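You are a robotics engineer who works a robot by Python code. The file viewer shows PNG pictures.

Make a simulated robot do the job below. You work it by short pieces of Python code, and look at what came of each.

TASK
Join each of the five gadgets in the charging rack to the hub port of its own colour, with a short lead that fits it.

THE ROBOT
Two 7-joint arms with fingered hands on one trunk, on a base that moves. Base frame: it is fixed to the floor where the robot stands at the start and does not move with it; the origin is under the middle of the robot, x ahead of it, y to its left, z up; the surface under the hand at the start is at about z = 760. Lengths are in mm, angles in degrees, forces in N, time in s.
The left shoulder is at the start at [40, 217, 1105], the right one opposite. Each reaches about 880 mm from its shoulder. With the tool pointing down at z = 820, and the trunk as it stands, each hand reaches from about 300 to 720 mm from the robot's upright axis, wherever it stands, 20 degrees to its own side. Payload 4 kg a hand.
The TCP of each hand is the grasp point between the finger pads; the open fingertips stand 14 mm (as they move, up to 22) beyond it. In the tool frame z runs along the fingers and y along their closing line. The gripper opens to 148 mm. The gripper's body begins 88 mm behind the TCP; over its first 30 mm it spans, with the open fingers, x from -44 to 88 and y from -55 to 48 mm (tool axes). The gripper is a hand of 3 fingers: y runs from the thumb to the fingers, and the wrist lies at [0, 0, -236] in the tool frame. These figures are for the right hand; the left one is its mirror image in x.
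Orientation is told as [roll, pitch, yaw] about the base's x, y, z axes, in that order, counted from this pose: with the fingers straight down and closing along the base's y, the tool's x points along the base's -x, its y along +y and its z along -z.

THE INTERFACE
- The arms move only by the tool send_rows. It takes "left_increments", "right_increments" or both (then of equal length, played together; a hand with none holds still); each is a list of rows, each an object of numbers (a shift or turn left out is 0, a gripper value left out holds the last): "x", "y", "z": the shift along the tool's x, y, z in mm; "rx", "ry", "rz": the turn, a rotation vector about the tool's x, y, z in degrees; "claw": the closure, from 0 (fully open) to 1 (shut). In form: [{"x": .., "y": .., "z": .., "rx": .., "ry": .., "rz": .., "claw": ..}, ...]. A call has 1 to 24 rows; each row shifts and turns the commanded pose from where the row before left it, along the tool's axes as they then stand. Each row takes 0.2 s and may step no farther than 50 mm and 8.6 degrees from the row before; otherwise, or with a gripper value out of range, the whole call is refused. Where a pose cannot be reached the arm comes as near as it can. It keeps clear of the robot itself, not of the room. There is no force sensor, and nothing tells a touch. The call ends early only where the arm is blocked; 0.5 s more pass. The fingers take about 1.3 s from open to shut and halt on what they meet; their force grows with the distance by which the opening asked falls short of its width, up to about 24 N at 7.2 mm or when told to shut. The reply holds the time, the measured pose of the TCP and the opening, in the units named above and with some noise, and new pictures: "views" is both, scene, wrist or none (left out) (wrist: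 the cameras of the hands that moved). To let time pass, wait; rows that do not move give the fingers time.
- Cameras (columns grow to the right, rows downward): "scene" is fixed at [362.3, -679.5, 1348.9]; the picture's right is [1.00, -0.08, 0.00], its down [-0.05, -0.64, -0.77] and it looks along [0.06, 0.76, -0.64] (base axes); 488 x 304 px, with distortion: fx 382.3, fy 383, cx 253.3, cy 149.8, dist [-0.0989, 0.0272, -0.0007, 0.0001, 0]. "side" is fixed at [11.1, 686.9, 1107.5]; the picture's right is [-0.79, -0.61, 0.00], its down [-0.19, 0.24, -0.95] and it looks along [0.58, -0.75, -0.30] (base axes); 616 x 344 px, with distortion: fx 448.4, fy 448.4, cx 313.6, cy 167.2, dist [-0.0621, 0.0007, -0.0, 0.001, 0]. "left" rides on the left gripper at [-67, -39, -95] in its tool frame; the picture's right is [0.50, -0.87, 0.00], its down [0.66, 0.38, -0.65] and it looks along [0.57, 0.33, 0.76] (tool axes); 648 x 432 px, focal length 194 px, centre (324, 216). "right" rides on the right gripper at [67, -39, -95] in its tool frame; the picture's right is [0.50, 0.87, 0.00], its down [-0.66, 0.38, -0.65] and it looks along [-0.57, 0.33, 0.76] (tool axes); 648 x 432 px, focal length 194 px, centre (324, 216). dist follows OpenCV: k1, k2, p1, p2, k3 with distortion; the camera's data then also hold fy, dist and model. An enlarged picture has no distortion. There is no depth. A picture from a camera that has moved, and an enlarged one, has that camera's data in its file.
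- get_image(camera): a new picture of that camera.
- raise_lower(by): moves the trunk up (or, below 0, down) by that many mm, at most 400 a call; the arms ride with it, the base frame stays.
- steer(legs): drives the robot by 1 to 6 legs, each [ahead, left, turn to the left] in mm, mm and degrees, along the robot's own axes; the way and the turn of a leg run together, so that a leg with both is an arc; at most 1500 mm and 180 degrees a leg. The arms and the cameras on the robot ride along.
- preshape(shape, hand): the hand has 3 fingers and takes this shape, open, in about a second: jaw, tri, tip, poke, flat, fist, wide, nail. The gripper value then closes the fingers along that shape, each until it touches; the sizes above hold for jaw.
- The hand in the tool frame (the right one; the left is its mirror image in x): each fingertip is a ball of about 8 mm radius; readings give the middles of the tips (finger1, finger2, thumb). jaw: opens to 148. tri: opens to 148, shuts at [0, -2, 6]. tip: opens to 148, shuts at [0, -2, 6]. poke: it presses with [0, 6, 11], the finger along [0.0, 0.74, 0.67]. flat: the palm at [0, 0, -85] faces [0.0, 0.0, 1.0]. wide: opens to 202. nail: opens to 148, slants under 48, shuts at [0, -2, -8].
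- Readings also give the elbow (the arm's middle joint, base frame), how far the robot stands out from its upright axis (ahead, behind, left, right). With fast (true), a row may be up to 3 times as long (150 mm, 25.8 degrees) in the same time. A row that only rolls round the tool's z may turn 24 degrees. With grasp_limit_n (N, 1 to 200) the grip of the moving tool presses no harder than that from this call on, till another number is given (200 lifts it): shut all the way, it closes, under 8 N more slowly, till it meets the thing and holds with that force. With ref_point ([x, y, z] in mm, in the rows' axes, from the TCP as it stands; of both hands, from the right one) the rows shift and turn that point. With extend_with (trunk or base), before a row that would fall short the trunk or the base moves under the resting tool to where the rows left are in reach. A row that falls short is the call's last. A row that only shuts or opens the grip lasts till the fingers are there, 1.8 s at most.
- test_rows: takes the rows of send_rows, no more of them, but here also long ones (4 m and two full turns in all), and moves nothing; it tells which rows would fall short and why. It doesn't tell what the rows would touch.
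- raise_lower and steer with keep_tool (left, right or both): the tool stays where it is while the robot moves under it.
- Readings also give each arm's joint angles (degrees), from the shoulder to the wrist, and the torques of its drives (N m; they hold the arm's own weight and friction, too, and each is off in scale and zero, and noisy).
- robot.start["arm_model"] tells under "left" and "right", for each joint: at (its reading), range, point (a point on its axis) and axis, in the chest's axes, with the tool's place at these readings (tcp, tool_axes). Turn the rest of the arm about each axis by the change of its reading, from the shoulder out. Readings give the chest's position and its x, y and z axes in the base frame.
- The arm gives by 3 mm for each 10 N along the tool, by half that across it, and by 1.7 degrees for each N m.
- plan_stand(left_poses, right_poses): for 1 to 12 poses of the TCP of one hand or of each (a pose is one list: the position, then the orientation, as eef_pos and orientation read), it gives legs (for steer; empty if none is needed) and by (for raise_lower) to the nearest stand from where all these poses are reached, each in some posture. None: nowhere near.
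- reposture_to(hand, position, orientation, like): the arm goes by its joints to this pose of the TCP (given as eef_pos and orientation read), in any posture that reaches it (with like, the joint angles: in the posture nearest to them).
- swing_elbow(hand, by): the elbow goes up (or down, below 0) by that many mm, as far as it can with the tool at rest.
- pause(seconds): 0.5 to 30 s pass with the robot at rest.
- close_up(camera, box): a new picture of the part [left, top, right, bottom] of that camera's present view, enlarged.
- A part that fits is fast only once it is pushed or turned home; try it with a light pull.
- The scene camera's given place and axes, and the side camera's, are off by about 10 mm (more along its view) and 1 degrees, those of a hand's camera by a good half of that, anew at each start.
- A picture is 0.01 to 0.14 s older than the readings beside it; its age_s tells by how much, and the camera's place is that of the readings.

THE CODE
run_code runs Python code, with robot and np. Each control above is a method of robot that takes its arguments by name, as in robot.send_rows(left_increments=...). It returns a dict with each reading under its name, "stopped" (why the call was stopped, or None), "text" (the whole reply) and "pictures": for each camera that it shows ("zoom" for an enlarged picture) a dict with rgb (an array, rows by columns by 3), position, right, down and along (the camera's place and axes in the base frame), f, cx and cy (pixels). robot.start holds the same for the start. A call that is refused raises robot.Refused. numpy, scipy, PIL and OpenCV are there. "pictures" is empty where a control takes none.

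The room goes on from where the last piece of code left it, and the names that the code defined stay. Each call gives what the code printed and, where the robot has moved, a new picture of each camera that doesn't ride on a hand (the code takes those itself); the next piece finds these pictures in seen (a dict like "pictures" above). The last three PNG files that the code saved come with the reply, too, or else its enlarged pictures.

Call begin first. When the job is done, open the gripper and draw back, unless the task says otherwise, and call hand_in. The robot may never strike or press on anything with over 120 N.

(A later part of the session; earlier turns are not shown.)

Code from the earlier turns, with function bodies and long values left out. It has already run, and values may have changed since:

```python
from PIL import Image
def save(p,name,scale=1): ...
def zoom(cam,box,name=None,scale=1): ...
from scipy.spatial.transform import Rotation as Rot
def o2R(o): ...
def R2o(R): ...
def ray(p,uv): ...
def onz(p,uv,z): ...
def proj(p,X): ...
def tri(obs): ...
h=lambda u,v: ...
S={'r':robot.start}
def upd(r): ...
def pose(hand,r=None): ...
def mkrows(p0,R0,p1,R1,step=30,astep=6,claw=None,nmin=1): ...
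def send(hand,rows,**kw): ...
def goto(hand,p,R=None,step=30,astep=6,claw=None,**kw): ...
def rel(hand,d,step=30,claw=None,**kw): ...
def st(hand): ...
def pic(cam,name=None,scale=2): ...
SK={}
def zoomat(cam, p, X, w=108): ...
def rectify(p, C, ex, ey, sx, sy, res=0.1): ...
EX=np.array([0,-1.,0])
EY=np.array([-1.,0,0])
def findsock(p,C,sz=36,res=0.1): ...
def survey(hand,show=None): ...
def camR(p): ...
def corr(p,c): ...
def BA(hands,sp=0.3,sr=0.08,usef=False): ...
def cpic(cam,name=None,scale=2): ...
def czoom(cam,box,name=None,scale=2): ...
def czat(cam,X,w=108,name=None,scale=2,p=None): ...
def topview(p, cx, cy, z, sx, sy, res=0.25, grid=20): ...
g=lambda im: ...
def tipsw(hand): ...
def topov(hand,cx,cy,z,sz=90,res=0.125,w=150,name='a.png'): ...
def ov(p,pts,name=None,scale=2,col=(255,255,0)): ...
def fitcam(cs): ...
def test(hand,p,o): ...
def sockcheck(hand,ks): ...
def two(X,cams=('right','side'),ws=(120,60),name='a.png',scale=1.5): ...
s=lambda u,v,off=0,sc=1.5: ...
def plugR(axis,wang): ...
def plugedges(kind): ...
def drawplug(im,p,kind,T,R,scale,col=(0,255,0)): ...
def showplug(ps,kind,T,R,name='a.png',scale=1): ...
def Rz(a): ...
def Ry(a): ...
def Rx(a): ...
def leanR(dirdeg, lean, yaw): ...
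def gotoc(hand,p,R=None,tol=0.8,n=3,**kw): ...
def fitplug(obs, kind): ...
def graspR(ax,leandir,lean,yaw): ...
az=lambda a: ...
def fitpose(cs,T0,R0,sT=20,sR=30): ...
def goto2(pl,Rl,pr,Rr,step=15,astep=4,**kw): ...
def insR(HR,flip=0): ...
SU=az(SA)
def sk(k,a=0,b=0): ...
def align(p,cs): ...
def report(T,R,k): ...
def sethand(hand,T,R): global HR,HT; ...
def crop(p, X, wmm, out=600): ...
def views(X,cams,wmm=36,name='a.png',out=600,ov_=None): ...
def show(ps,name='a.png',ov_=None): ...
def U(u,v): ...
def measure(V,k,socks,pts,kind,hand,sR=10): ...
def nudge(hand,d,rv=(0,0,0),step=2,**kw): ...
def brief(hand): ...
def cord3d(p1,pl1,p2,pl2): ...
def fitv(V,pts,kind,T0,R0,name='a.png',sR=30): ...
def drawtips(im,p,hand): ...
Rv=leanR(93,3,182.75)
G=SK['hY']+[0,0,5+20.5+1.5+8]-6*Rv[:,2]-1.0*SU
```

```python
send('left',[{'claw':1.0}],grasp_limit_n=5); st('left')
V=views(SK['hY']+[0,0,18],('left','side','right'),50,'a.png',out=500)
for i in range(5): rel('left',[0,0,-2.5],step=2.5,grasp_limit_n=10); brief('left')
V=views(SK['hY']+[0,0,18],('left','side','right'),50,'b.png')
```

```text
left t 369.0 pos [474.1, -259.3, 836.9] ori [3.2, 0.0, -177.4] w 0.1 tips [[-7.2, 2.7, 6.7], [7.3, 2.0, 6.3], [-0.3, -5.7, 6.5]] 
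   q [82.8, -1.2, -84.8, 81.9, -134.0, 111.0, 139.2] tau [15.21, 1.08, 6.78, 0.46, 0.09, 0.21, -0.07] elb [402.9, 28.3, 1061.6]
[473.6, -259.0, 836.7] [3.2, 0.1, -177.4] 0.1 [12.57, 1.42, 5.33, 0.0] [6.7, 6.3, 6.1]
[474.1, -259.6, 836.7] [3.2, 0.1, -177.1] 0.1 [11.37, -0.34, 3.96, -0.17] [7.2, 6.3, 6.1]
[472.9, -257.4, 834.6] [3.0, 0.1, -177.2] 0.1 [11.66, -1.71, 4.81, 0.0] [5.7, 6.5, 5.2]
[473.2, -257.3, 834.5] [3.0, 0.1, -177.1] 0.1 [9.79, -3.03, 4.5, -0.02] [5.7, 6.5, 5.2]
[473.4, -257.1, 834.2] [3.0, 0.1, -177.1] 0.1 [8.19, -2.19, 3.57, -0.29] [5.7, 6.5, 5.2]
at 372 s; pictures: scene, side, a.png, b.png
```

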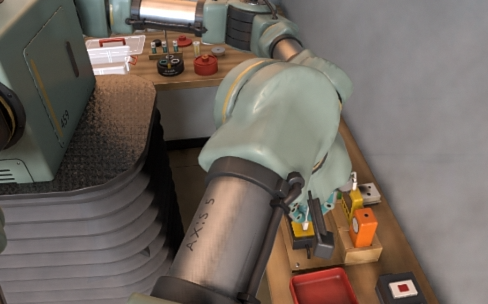

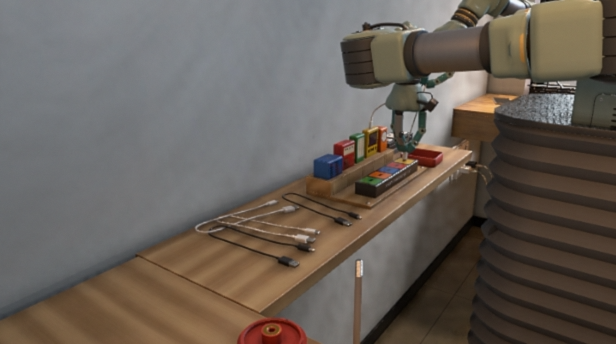

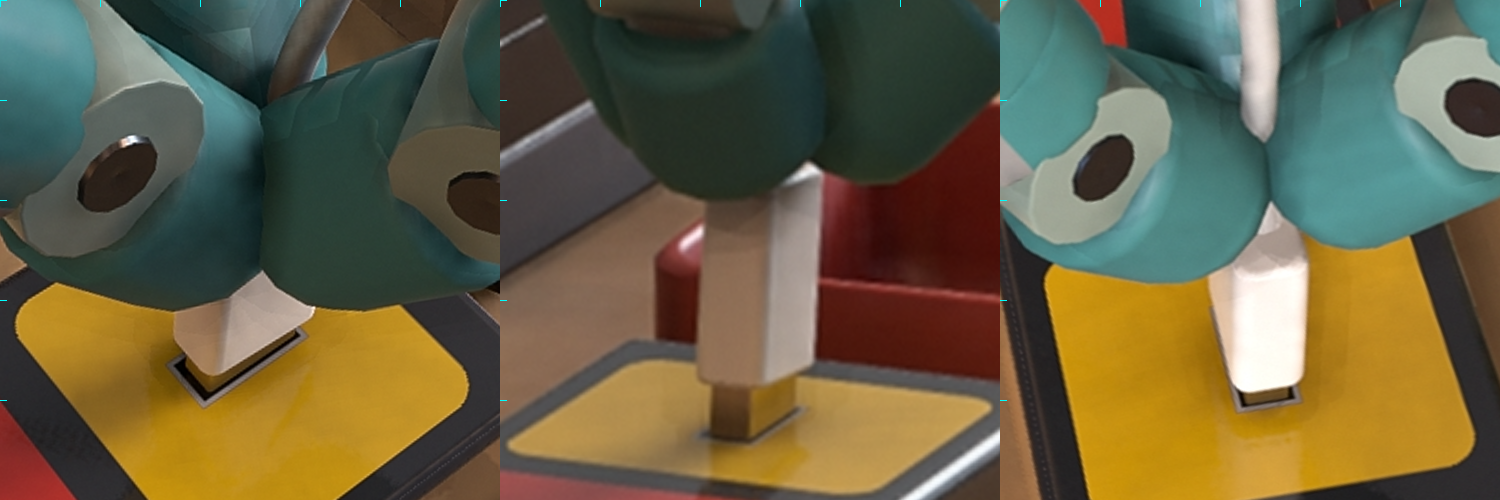

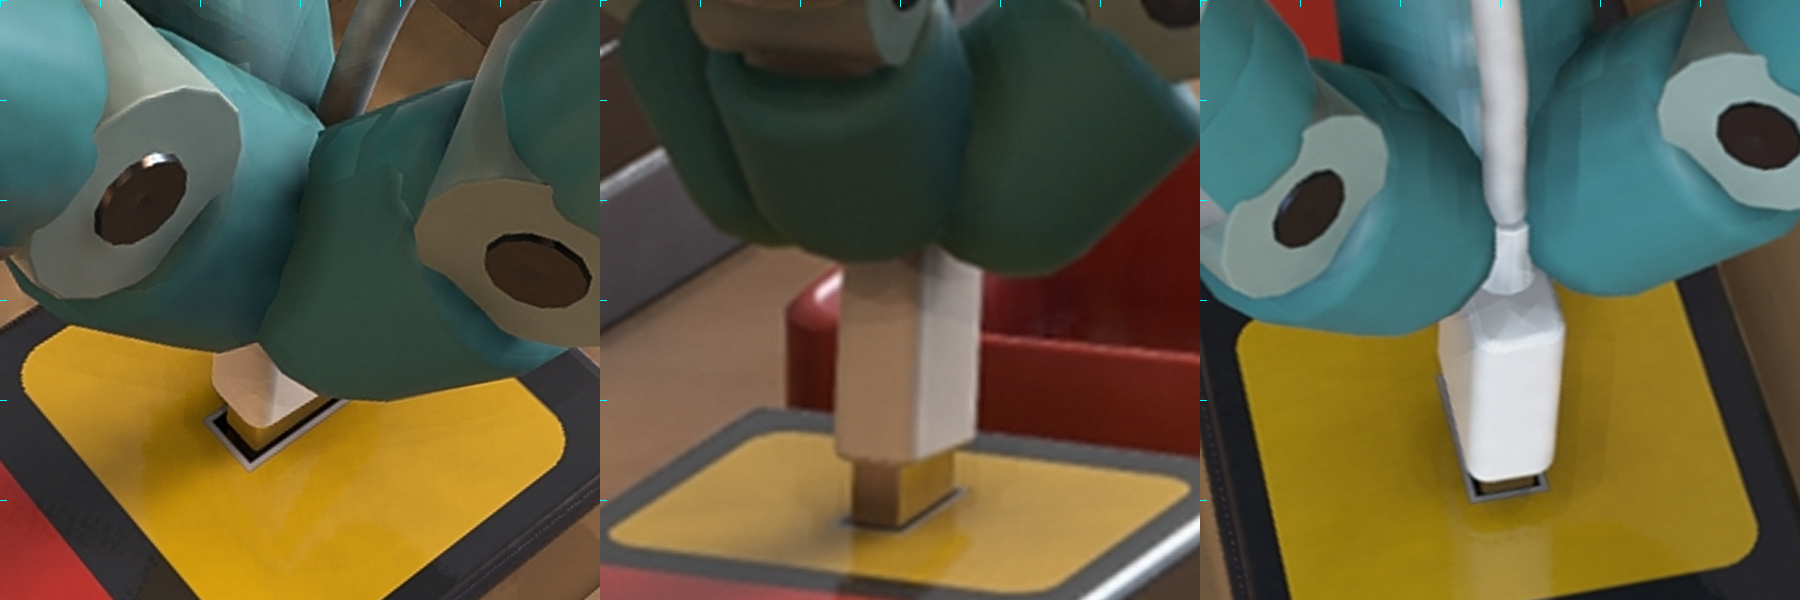

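```python
def jac(hand,r=None):
    r=r or S['r']; m=robot.start['arm_model'][hand]; q=np.array(r[hand+'_joint angles'])-np.array(m['at'])
    Rc=np.eye(3);t=np.zeros(3);P=[];A=[]
    for i in range(7):
        p=Rc@np.array(m['point'][i])+t;a=Rc@np.array(m['axis'][i]);P.append(p);A.append(a)
        Q=Rot.from_rotvec(a/np.linalg.norm(a)*q[i],degrees=True).as_matrix(); Rc=Q@Rc; t=Q@(t-p)+p
    tcp=Rc@np.array(m['tcp'])+t
    return np.array([np.cross(a,(tcp-p)/1000) for p,a in zip(P,A)])
def force(hand,tau0,tau=None):
    tau=np.array(S['r'][hand+'_joint torques'] if tau is None else tau); J=jac(hand); w=np.array([1,1,1.3,1.5,5,5,5.])
    return np.linalg.lstsq(J*w[:,None],(tau-np.array(tau0))*w,rcond=None)[0]   # force the hand exerts
print(jac('left')); st('left')
print('F',force('left',[15.2,1.1,7.1,0.5,0.12,0.16,-0.04]))
rel('left',[0,0,8],step=4); brief('left')
p=cpic('right'); z=czat('right',SK['hR'],60,p=p); z2=czat('left',SK['hR'],60)
ims=[]
for q in (z,z2):
    if q is None: continue
    im=rectify(q,SK['hR'],EX,EY,24,16,0.04).astype(float); ims+= [np.vstack([im,np.clip(im*4,0,255)]).astype(np.uint8)]
Image.fromarray(np.hstack(ims)).save('a.png')
```

```text
[[ 0.26 -0.    0.43]
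 [ 0.32  0.46 -0.04]
 [ 0.04 -0.21  0.31]
 [-0.26 -0.1   0.04]
 [-0.23 -0.03 -0.  ]
 [-0.14  0.15 -0.01]
 [ 0.    0.   -0.  ]]
left t 372.2 pos [473.4, -257.1, 834.2] ori [3.0, 0.1, -177.1] w 0.1 tips [[-6.7, -0.1, 5.7], [7.1, 0.5, 6.5], [0.1, -2.9, 5.2]] 
   q [82.4, -1.3, -85.1, 81.4, -134.2, 110.7, 139.1] tau [8.19, -2.19, 3.57, -0.29, 0.09, -1.4, -0.04] elb [399.8, 22.4, 1058.9]
F [  1.87  -9.81 -17.92]
[473.3, -257.8, 834.5] [2.9, -0.1, -177.1] 0.1 [13.13, -1.8, 7.15, 0.92] [5.7, 6.5, 5.2]
at 373 s; pictures: scene, side, a.png
```

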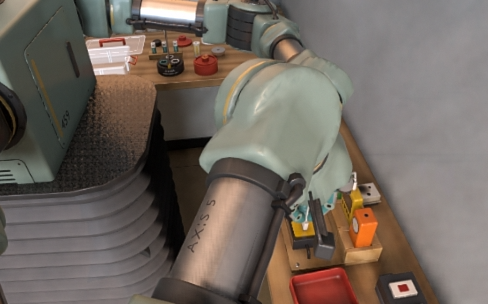

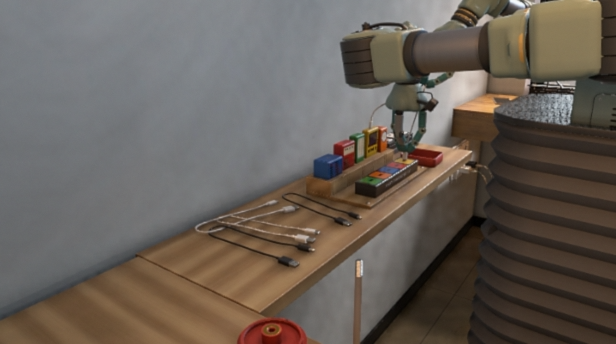

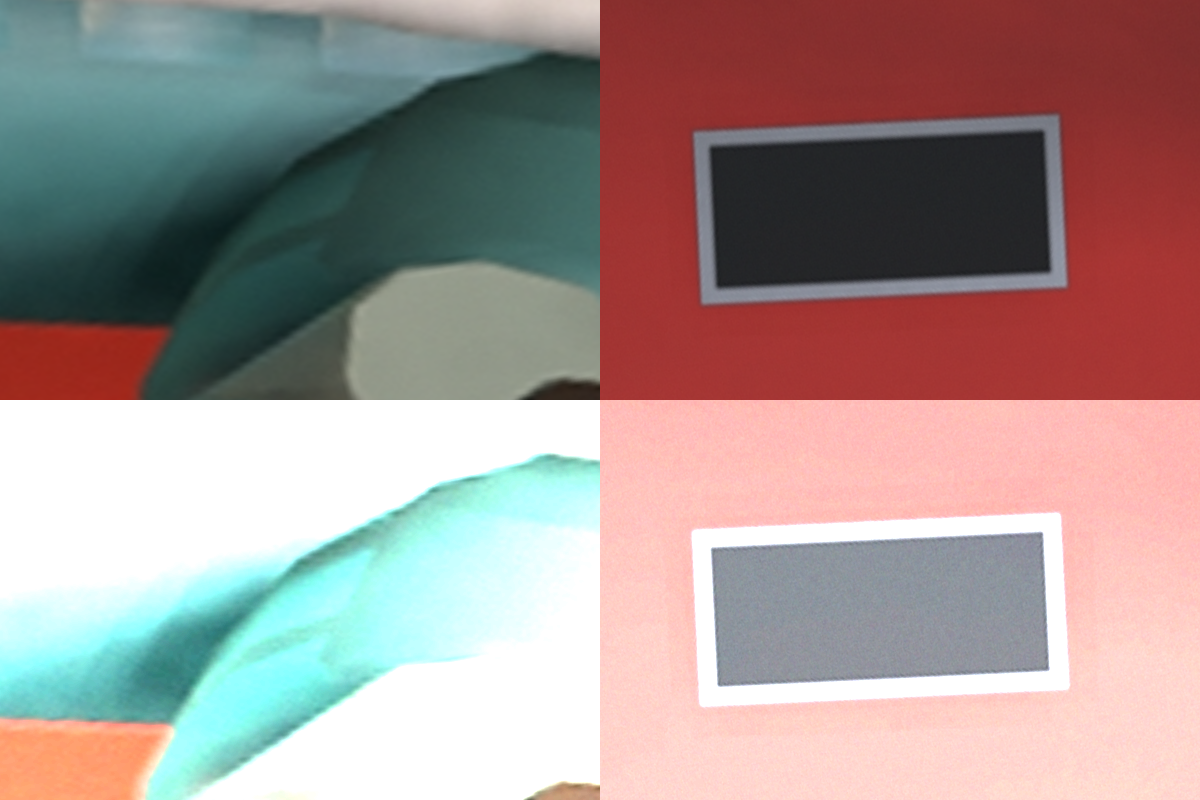

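```python
tau0=[15.2,1.0,7.1,0.5,0.12,0.16,-0.04]
def taus(hand,n=3):
    return np.mean([upd(robot.pause(seconds=0.5))[hand+'_joint torques'] for i in range(n)],0)
for i in range(3):
    F=force('left',tau0,taus('left',2)); print('F',F,pose('left')[0])
    if abs(F[1])<2: break
    rel('left',[-F[0]*0.2,-F[1]*0.35,0])
V=views(SK['hY']+[0,0,18],('left','side','right'),50,'a.png',out=500)
for i in range(5):
    F=force('left',tau0)
    rel('left',[np.clip(-F[0]*0.15,-0.7,0.7),np.clip(-F[1]*0.25,-1,1),-2.5],step=3); print('F',force('left',tau0),pose('left')[0],S['r']['left_fingertips'])
V=views(SK['hY']+[0,0,18],('left','side','right'),50,'b.png')
```

```text
F [ 0.61 -4.49 -3.94] [ 473.  -257.9  833.8]
F [ 0.27 -2.12 -2.86] [ 473.4 -256.4  834.3]
F [ 0.31 -2.23 -3.69] [ 473.4 -256.3  834.3]
F [ 0.29 -1.41 -7.37] [ 473.8 -254.7  835.3] [[-8.1, -0.5, 6.0], [7.4, 1.4, 6.1], [0.1, -2.9, 5.2]]
F [  0.76  -1.8  -11.  ] [ 474.2 -254.6  834.9] [[-8.1, -0.5, 6.0], [7.4, 1.4, 6.1], [0.1, -2.9, 5.2]]
F [  0.42  -1.83 -13.33] [ 473.4 -255.8  832.6] [[-8.4, 1.5, 5.8], [7.4, 1.4, 6.1], [0.1, -2.9, 5.2]]
F [  1.14  -3.16 -18.49] [ 473.5 -255.5  832.1] [[-8.4, 1.5, 5.8], [7.4, 1.4, 6.1], [0.1, -1.3, 5.1]]
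F [  2.08  -3.94 -22.31] [ 473.4 -253.6  831.7] [[-8.4, 1.5, 5.8], [7.4, 1.4, 6.1], [-0.1, -1.8, 4.0]]
at 381 s; pictures: scene, side, a.png, b.png
```

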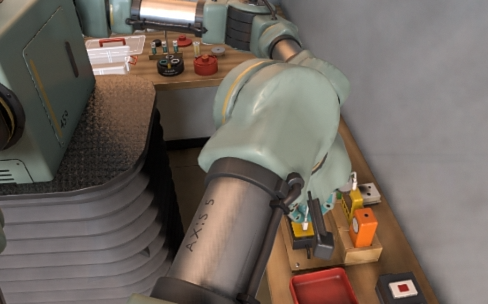

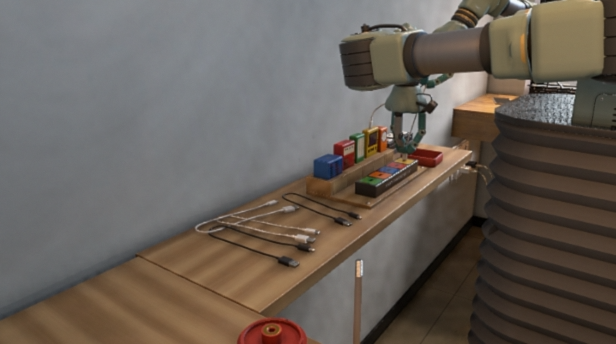

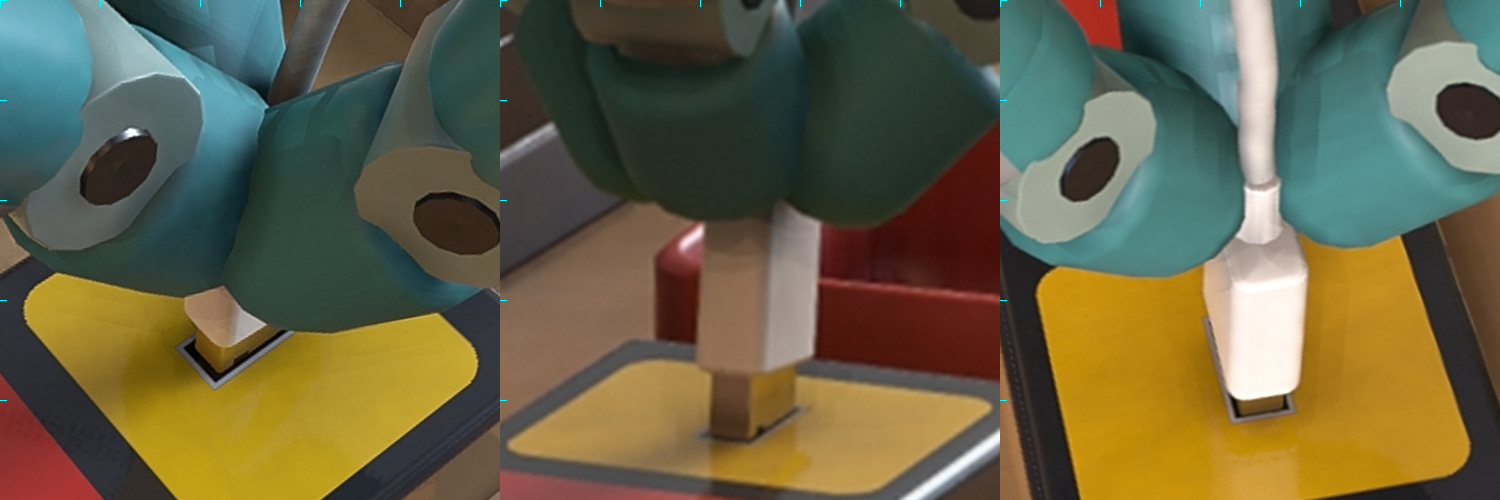

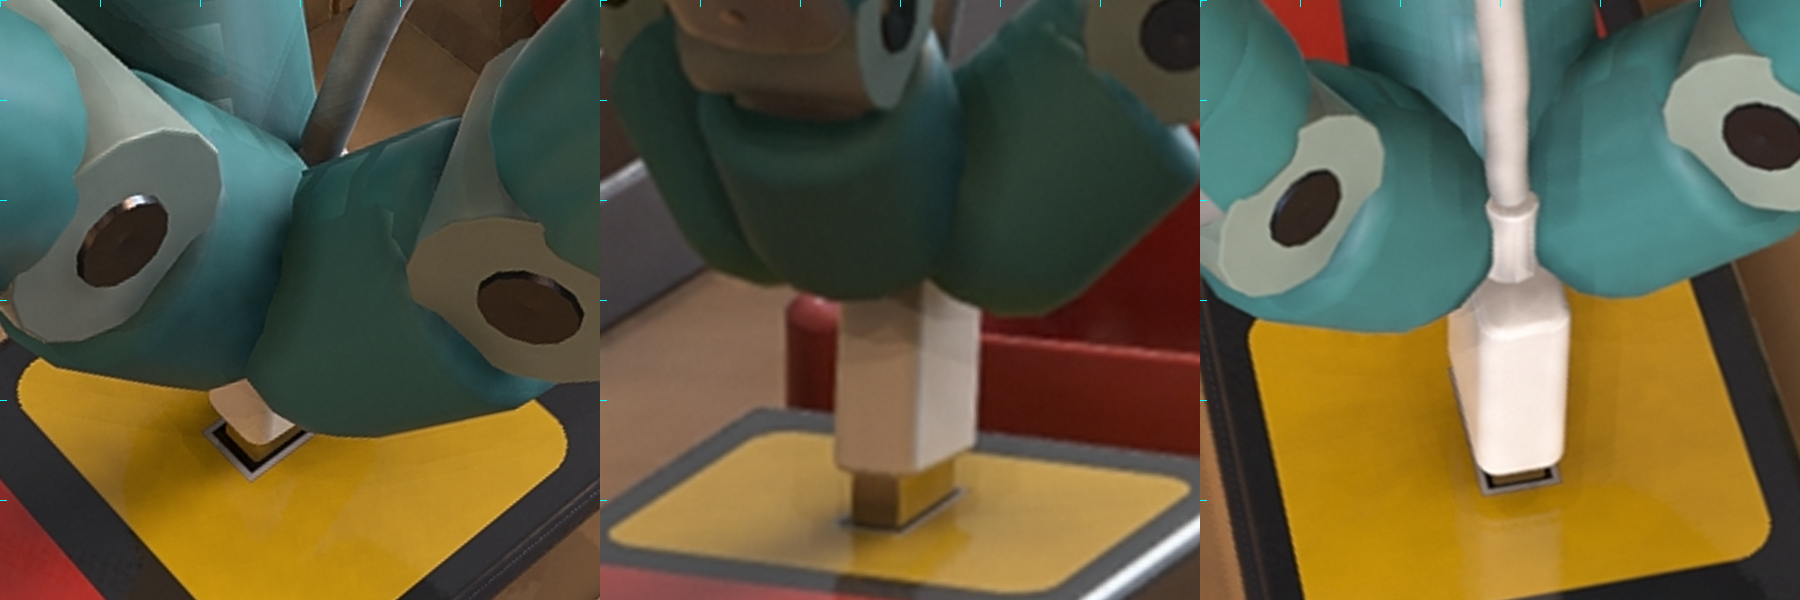

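```python
rel('left',[-0.5,0,3],step=3); print('F',force('left',tau0),pose('left')[0])
for i in range(4):
    rel('left',[0,1.0,0]); print('F',force('left',tau0),pose('left')[0],S['r']['left_fingertips'])
    if pose('left')[0][2]<829: break
V=views(SK['hY']+[0,0,18],('left','side','right'),50,'b.png')
```

```text
F [  0.01  -0.76 -14.32] [ 473.2 -253.5  831.8]
F [ -0.1    0.67 -14.5 ] [ 472.3 -253.7  830.6] [[-8.4, 1.5, 5.8], [7.4, 1.4, 6.1], [-0.1, -1.8, 4.0]]
F [  0.06   0.64 -14.77] [ 472.3 -253.6  830.5] [[-8.4, 1.5, 5.8], [7.3, 1.4, 5.5], [-0.1, -1.8, 4.0]]
F [ -0.08   1.19 -15.44] [ 472.3 -253.4  830.5] [[-8.4, 1.5, 5.8], [7.3, 1.4, 5.5], [-0.1, -1.8, 4.0]]
F [  0.17   2.05 -14.34] [ 471.1 -252.8  830.2] [[-8.4, 1.5, 5.8], [7.3, 1.4, 5.5], [-0.1, -1.8, 4.0]]
at 383 s; pictures: scene, side, b.png
```

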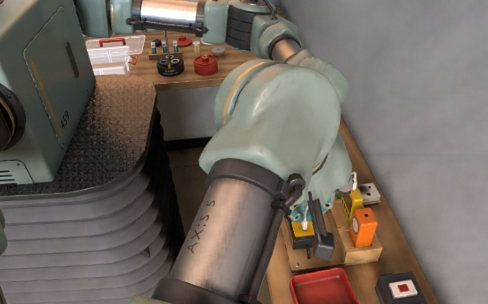

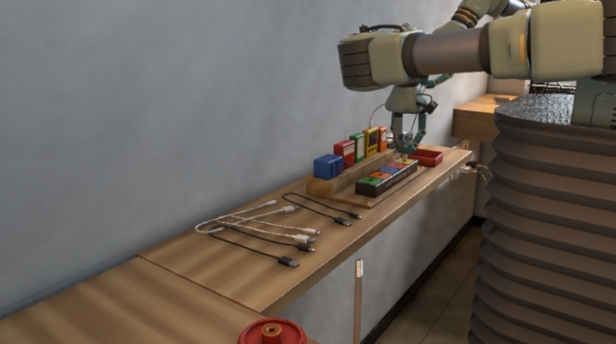

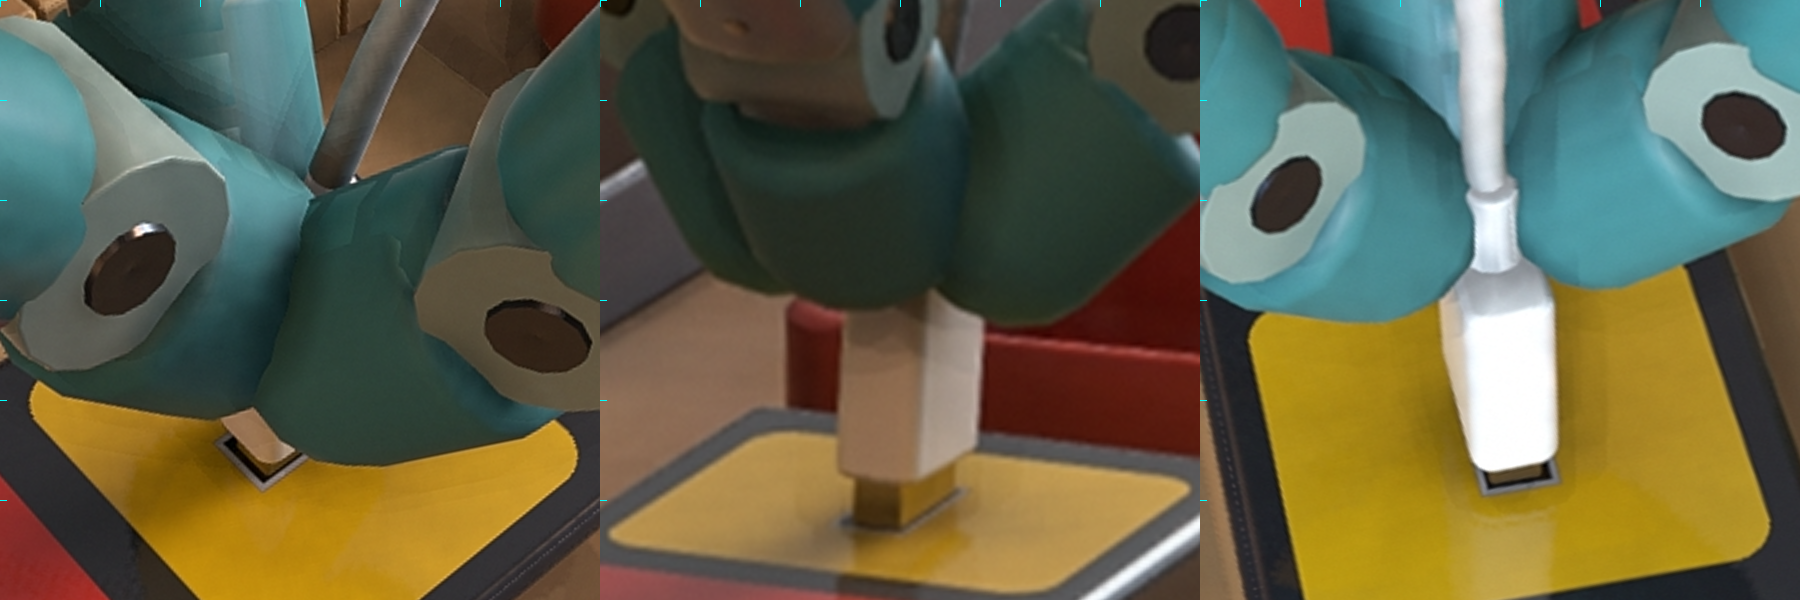

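```python
rel('left',[1.2,-1.0,0]); print('F',force('left',tau0),pose('left')[0])
for i in range(4):
    F=force('left',tau0)
    rel('left',[np.clip(-F[0]*0.15,-0.5,0.5),np.clip(-(F[1]-0.5)*0.3,-1,1),-1.5],step=3); F=force('left',tau0); print('F',F,pose('left')[0],S['r']['left_fingertips'])
    if F[2]<-25: break
V=views(SK['hY']+[0,0,18],('left','side','right'),50,'b.png')
```

```text
F [  1.38   1.13 -14.66] [ 474.2 -251.1  832. ]
F [  1.08  -0.27 -16.94] [ 474.3 -251.2  832. ] [[-8.4, 1.5, 5.8], [7.3, 1.4, 5.5], [-0.1, -1.8, 4.0]]
F [  1.6    0.15 -17.8 ] [ 474.1 -251.4  827.9] [[-8.4, 1.5, 5.8], [7.3, 1.4, 5.5], [-0.1, -1.8, 4.0]]
F [  1.52   1.38 -17.36] [ 472.3 -251.1  829. ] [[-8.4, 1.5, 5.8], [7.3, 1.4, 5.5], [-0.1, -1.8, 4.0]]
F [  1.29  -0.17 -18.18] [ 473.1 -252.3  826.7] [[-8.4, 1.5, 5.8], [7.3, 1.4, 5.5], [-0.1, -1.8, 4.0]]
at 385 s; pictures: scene, side, b.png
```

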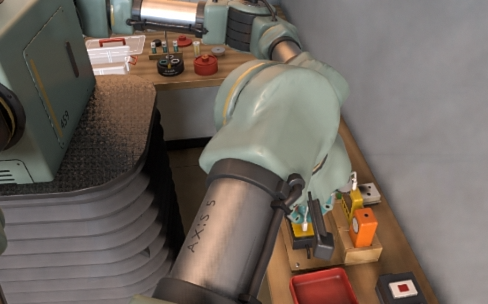

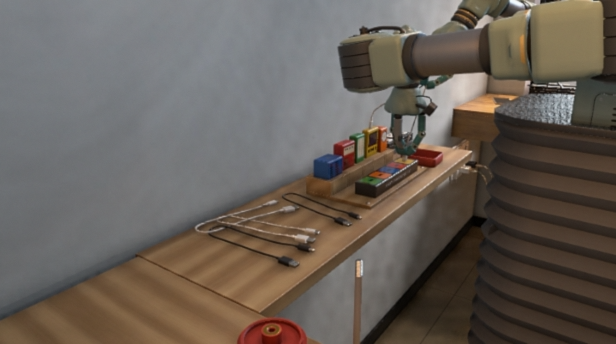

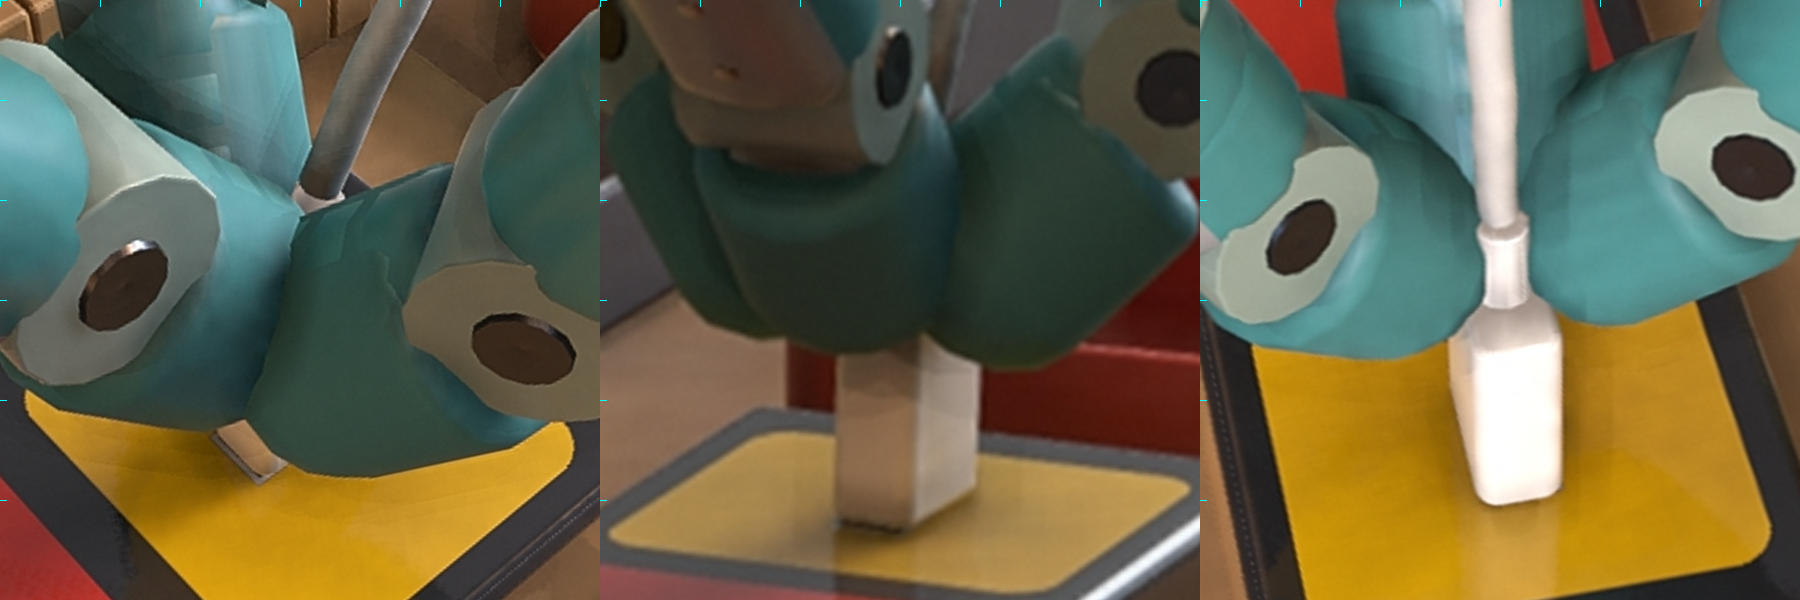

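```python
for i in range(3):
    rel('left',[-0.2,0,-1.5],step=3); F=force('left',tau0); print('F',F,pose('left')[0])
    if F[2]<-25: break
V=views(SK['hY']+[0,0,10],('side',),40,'a.png',out=400)
rel('left',[0,-1,12],step=4); print('F',force('left',tau0),pose('left')[0])
send('left',[{'claw':0.85,'z':-2},{'claw':0.8,'z':-2}]); upd(robot.pause(seconds=0.5)); brief('left')
V=views(SK['hY']+[0,0,14],('left','side','right'),50,'b.png')
```

```text
F [  1.64  -1.58 -21.34] [ 473.1 -252.3  826.5]
F [  1.64  -2.81 -23.81] [ 473.2 -252.2  826.2]
F [  1.84  -3.25 -26.76] [ 474.2 -252.2  826.5]
F [-0.24  0.97 -3.63] [ 473.1 -252.3  828.1]
[471.9, -252.1, 829.9] [3.1, -0.1, -177.2] 31.5 [15.75, -0.2, 7.01, 0.16] [5.6, 5.0, 5.9]
at 389 s; pictures: scene, side, a.png, b.png
```

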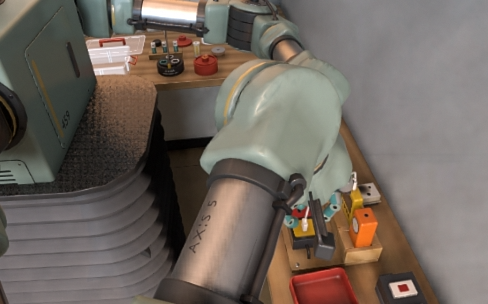

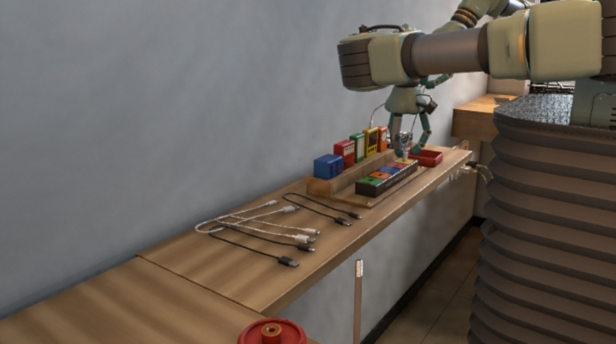

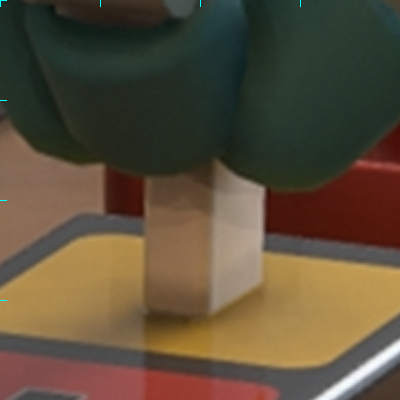

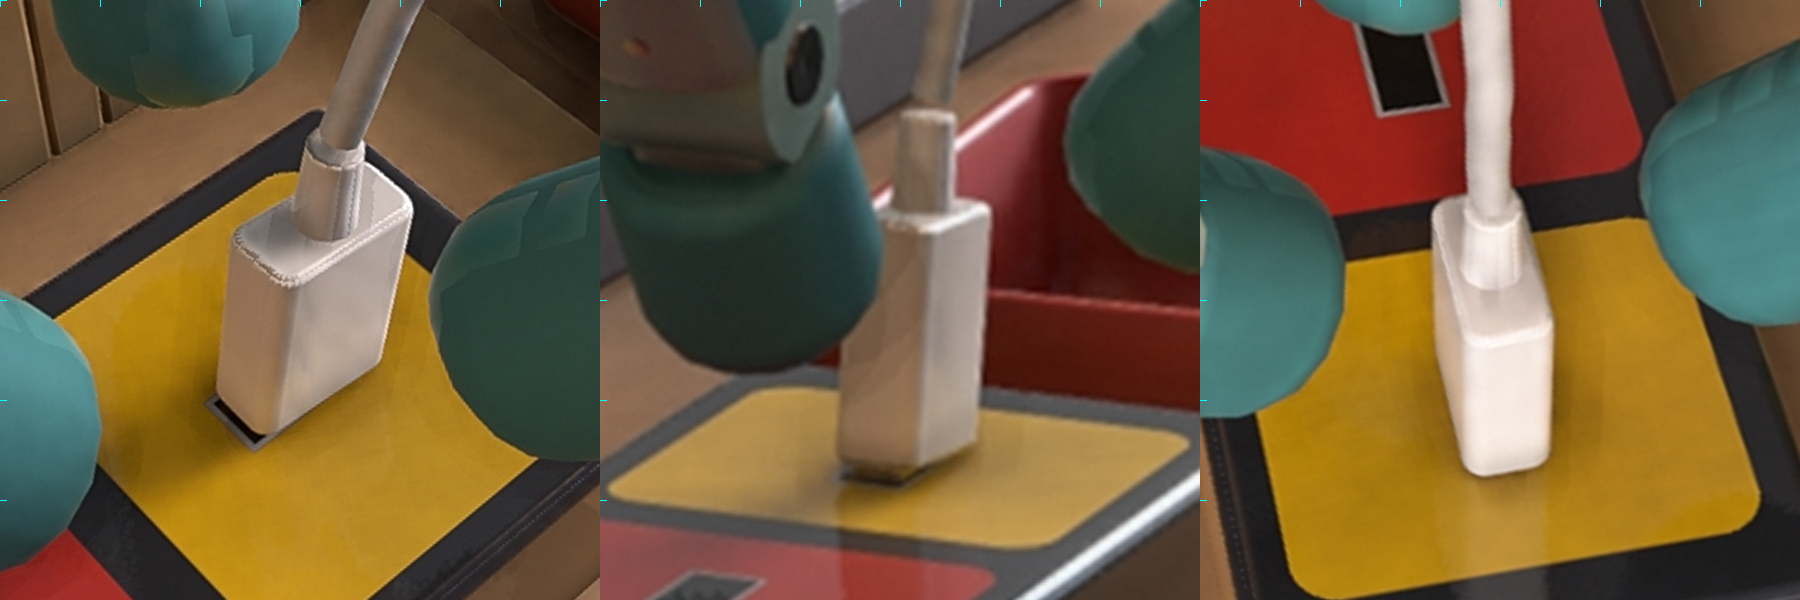

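```python
upd(robot.pause(seconds=1))
V=views(SK['hY']+[0,0,14],('left','side','right'),50,'a.png',out=500)
send('left',[{'claw':0.7}])
rel('left',[0,25,60],step=8); goto('left',[455,-150,940],leanR(93,10,183)); upd(robot.pause(seconds=1))
V=views(SK['hY']+[0,0,14],('left','side','right'),50,'b.png',out=500)
V=views([490,-290,890],('left','side','right'),300,'c.png')
```

```text
at 395 s; pictures: scene, side, a.png, b.png, c.png
```

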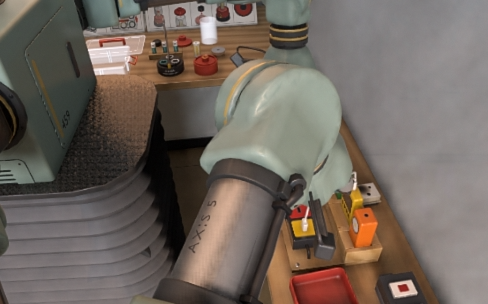

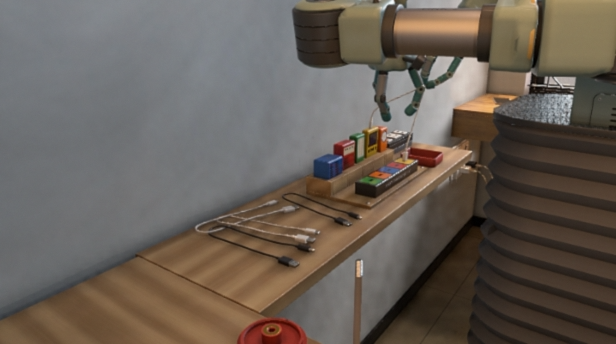

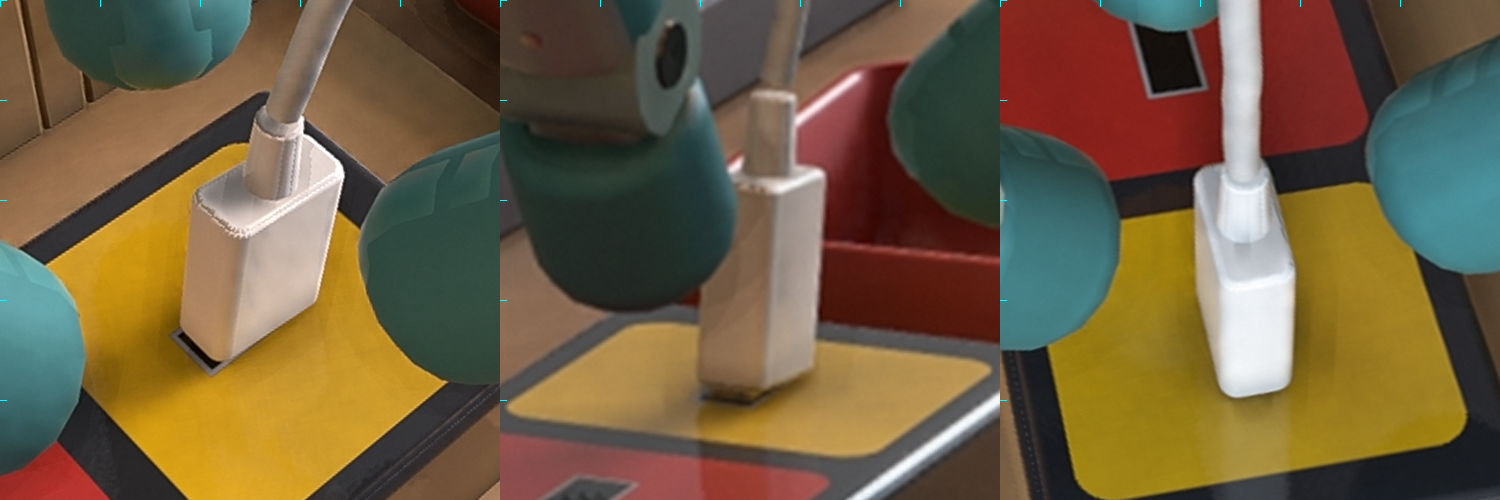

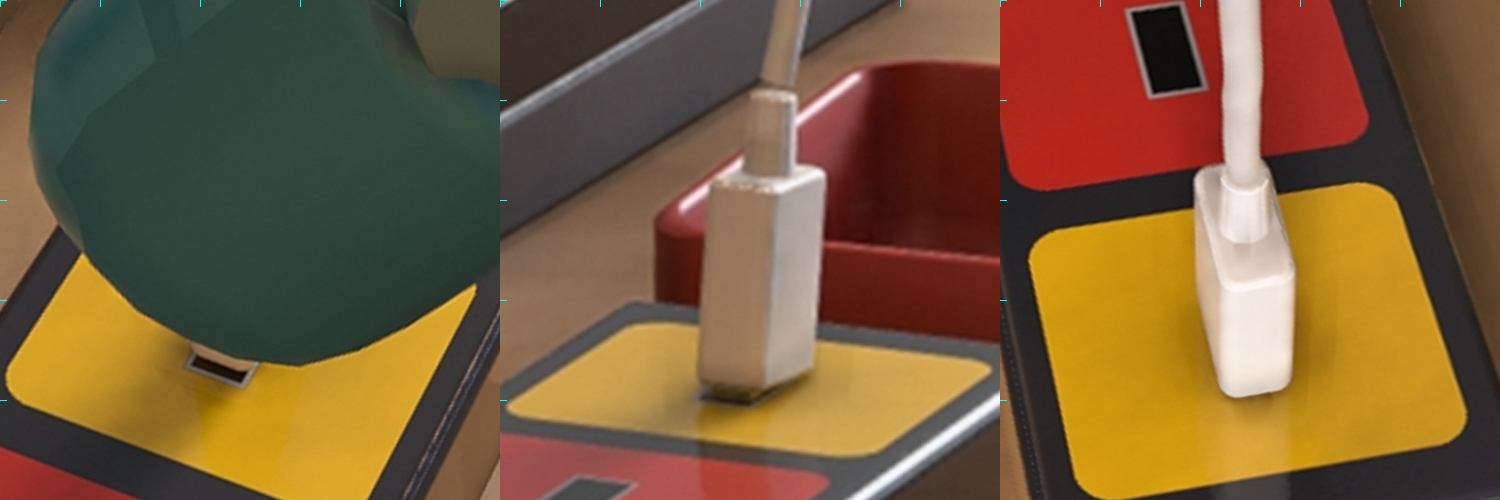

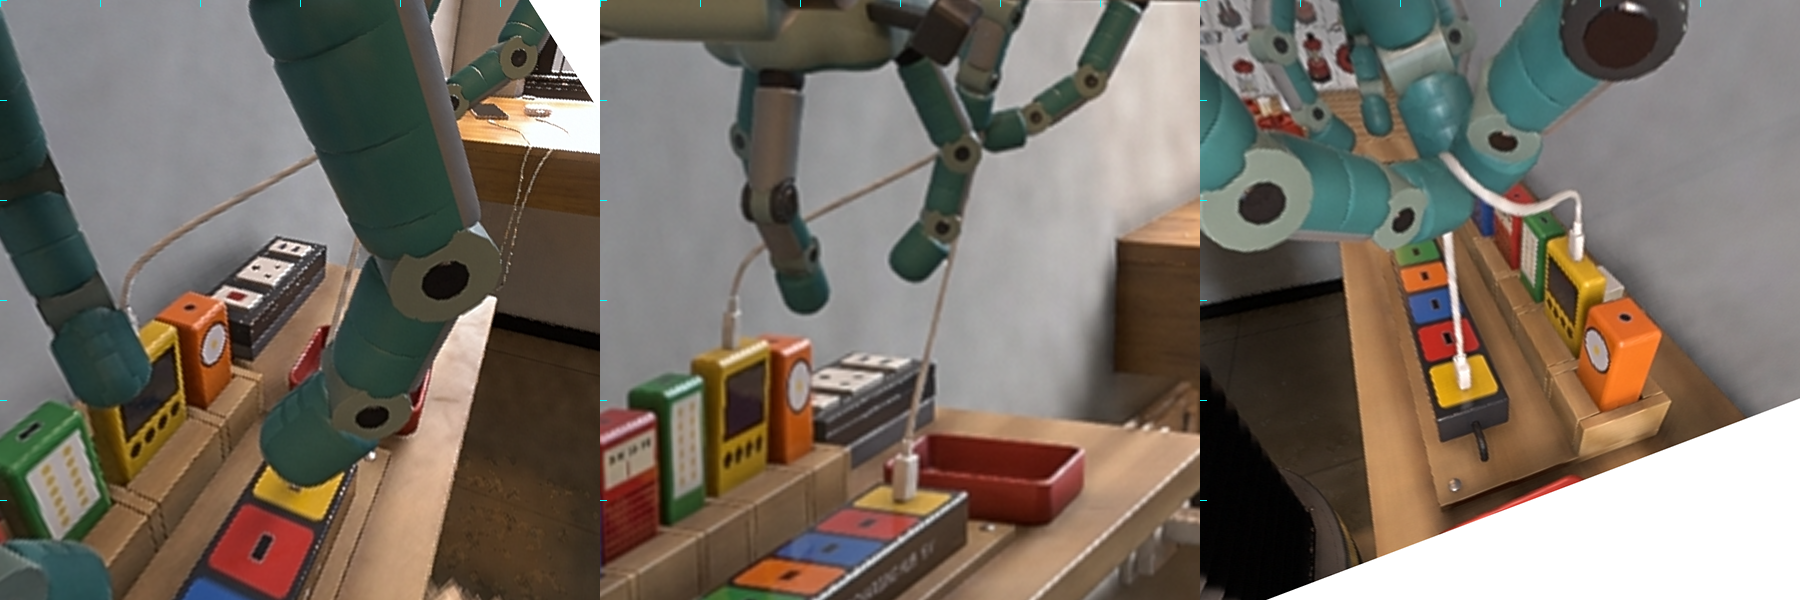

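```python
brief('right')
rel('right',[0,5,-35],step=6); upd(robot.pause(seconds=1)); brief('right')
V=views(SK['hY']+[0,0,14],('side','right'),50,'a.png',out=500)
V=views([490,-290,890],('side','right'),300,'c.png')
```

```text
[465.2, -332.3, 982.1] [-3.7, -34.7, 61.3] 0.0 [13.67, 1.8, 8.16, -1.65] [7.9, 6.9, 5.9]
[464.9, -327.0, 950.9] [-3.7, -34.7, 61.3] 0.0 [12.36, 2.15, 5.83, -0.68] [6.9, 6.9, 5.9]
at 398 s; pictures: scene, side, a.png, c.png
```

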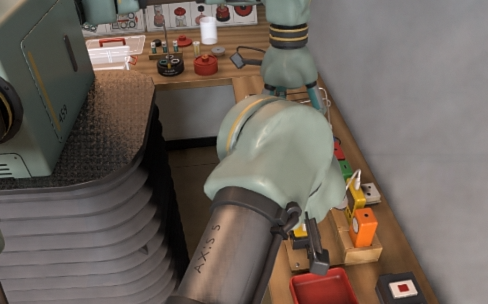

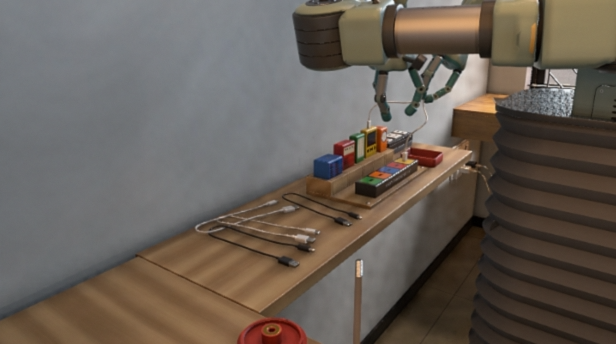

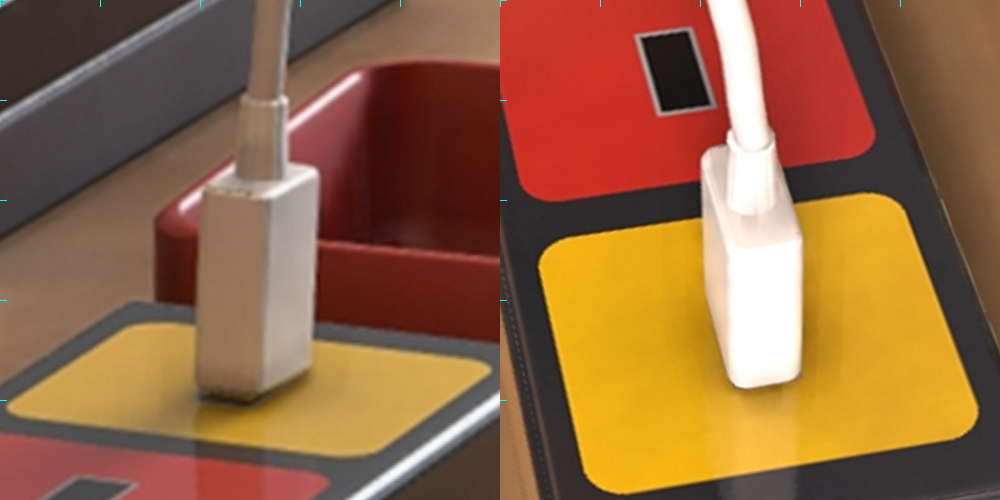

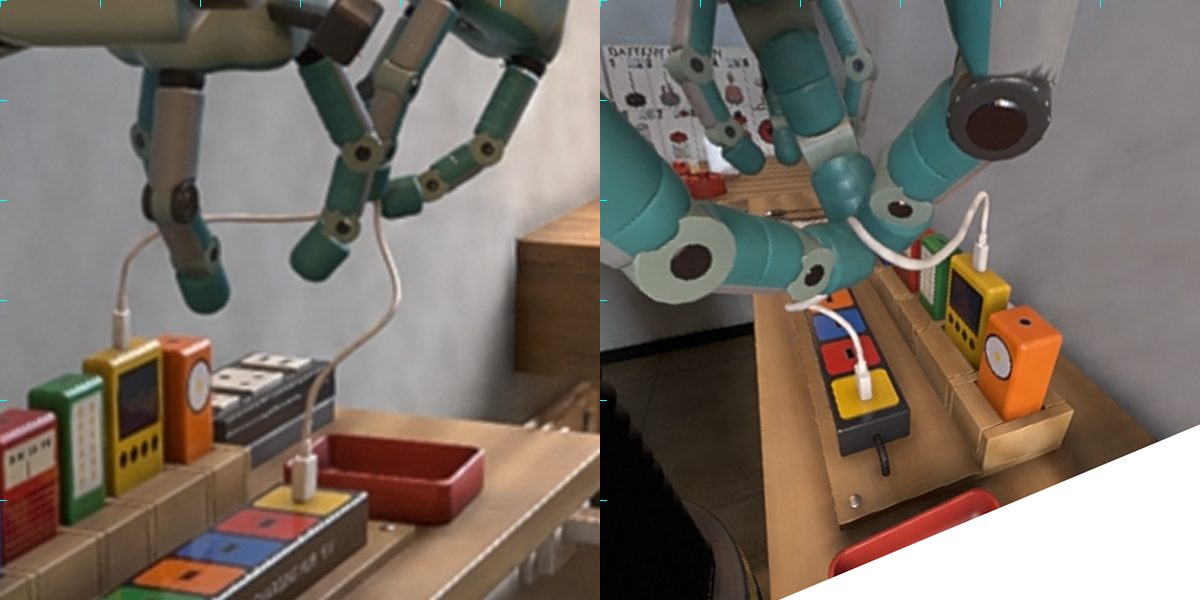

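```python
goto('right',[440,-345,865],step=8)
send('right',[{'claw':0.6}]); 
tp,tR=pose('right'); goto('right',tp-50*tR[:,2]+[0,0,-10],step=8); goto('right',[400,-420,980],step=15); upd(robot.pause(seconds=1))
V=views([490,-290,840],('side','right','scene'),300,'c.png')
```

```text
at 407 s; pictures: scene, side, c.png
```

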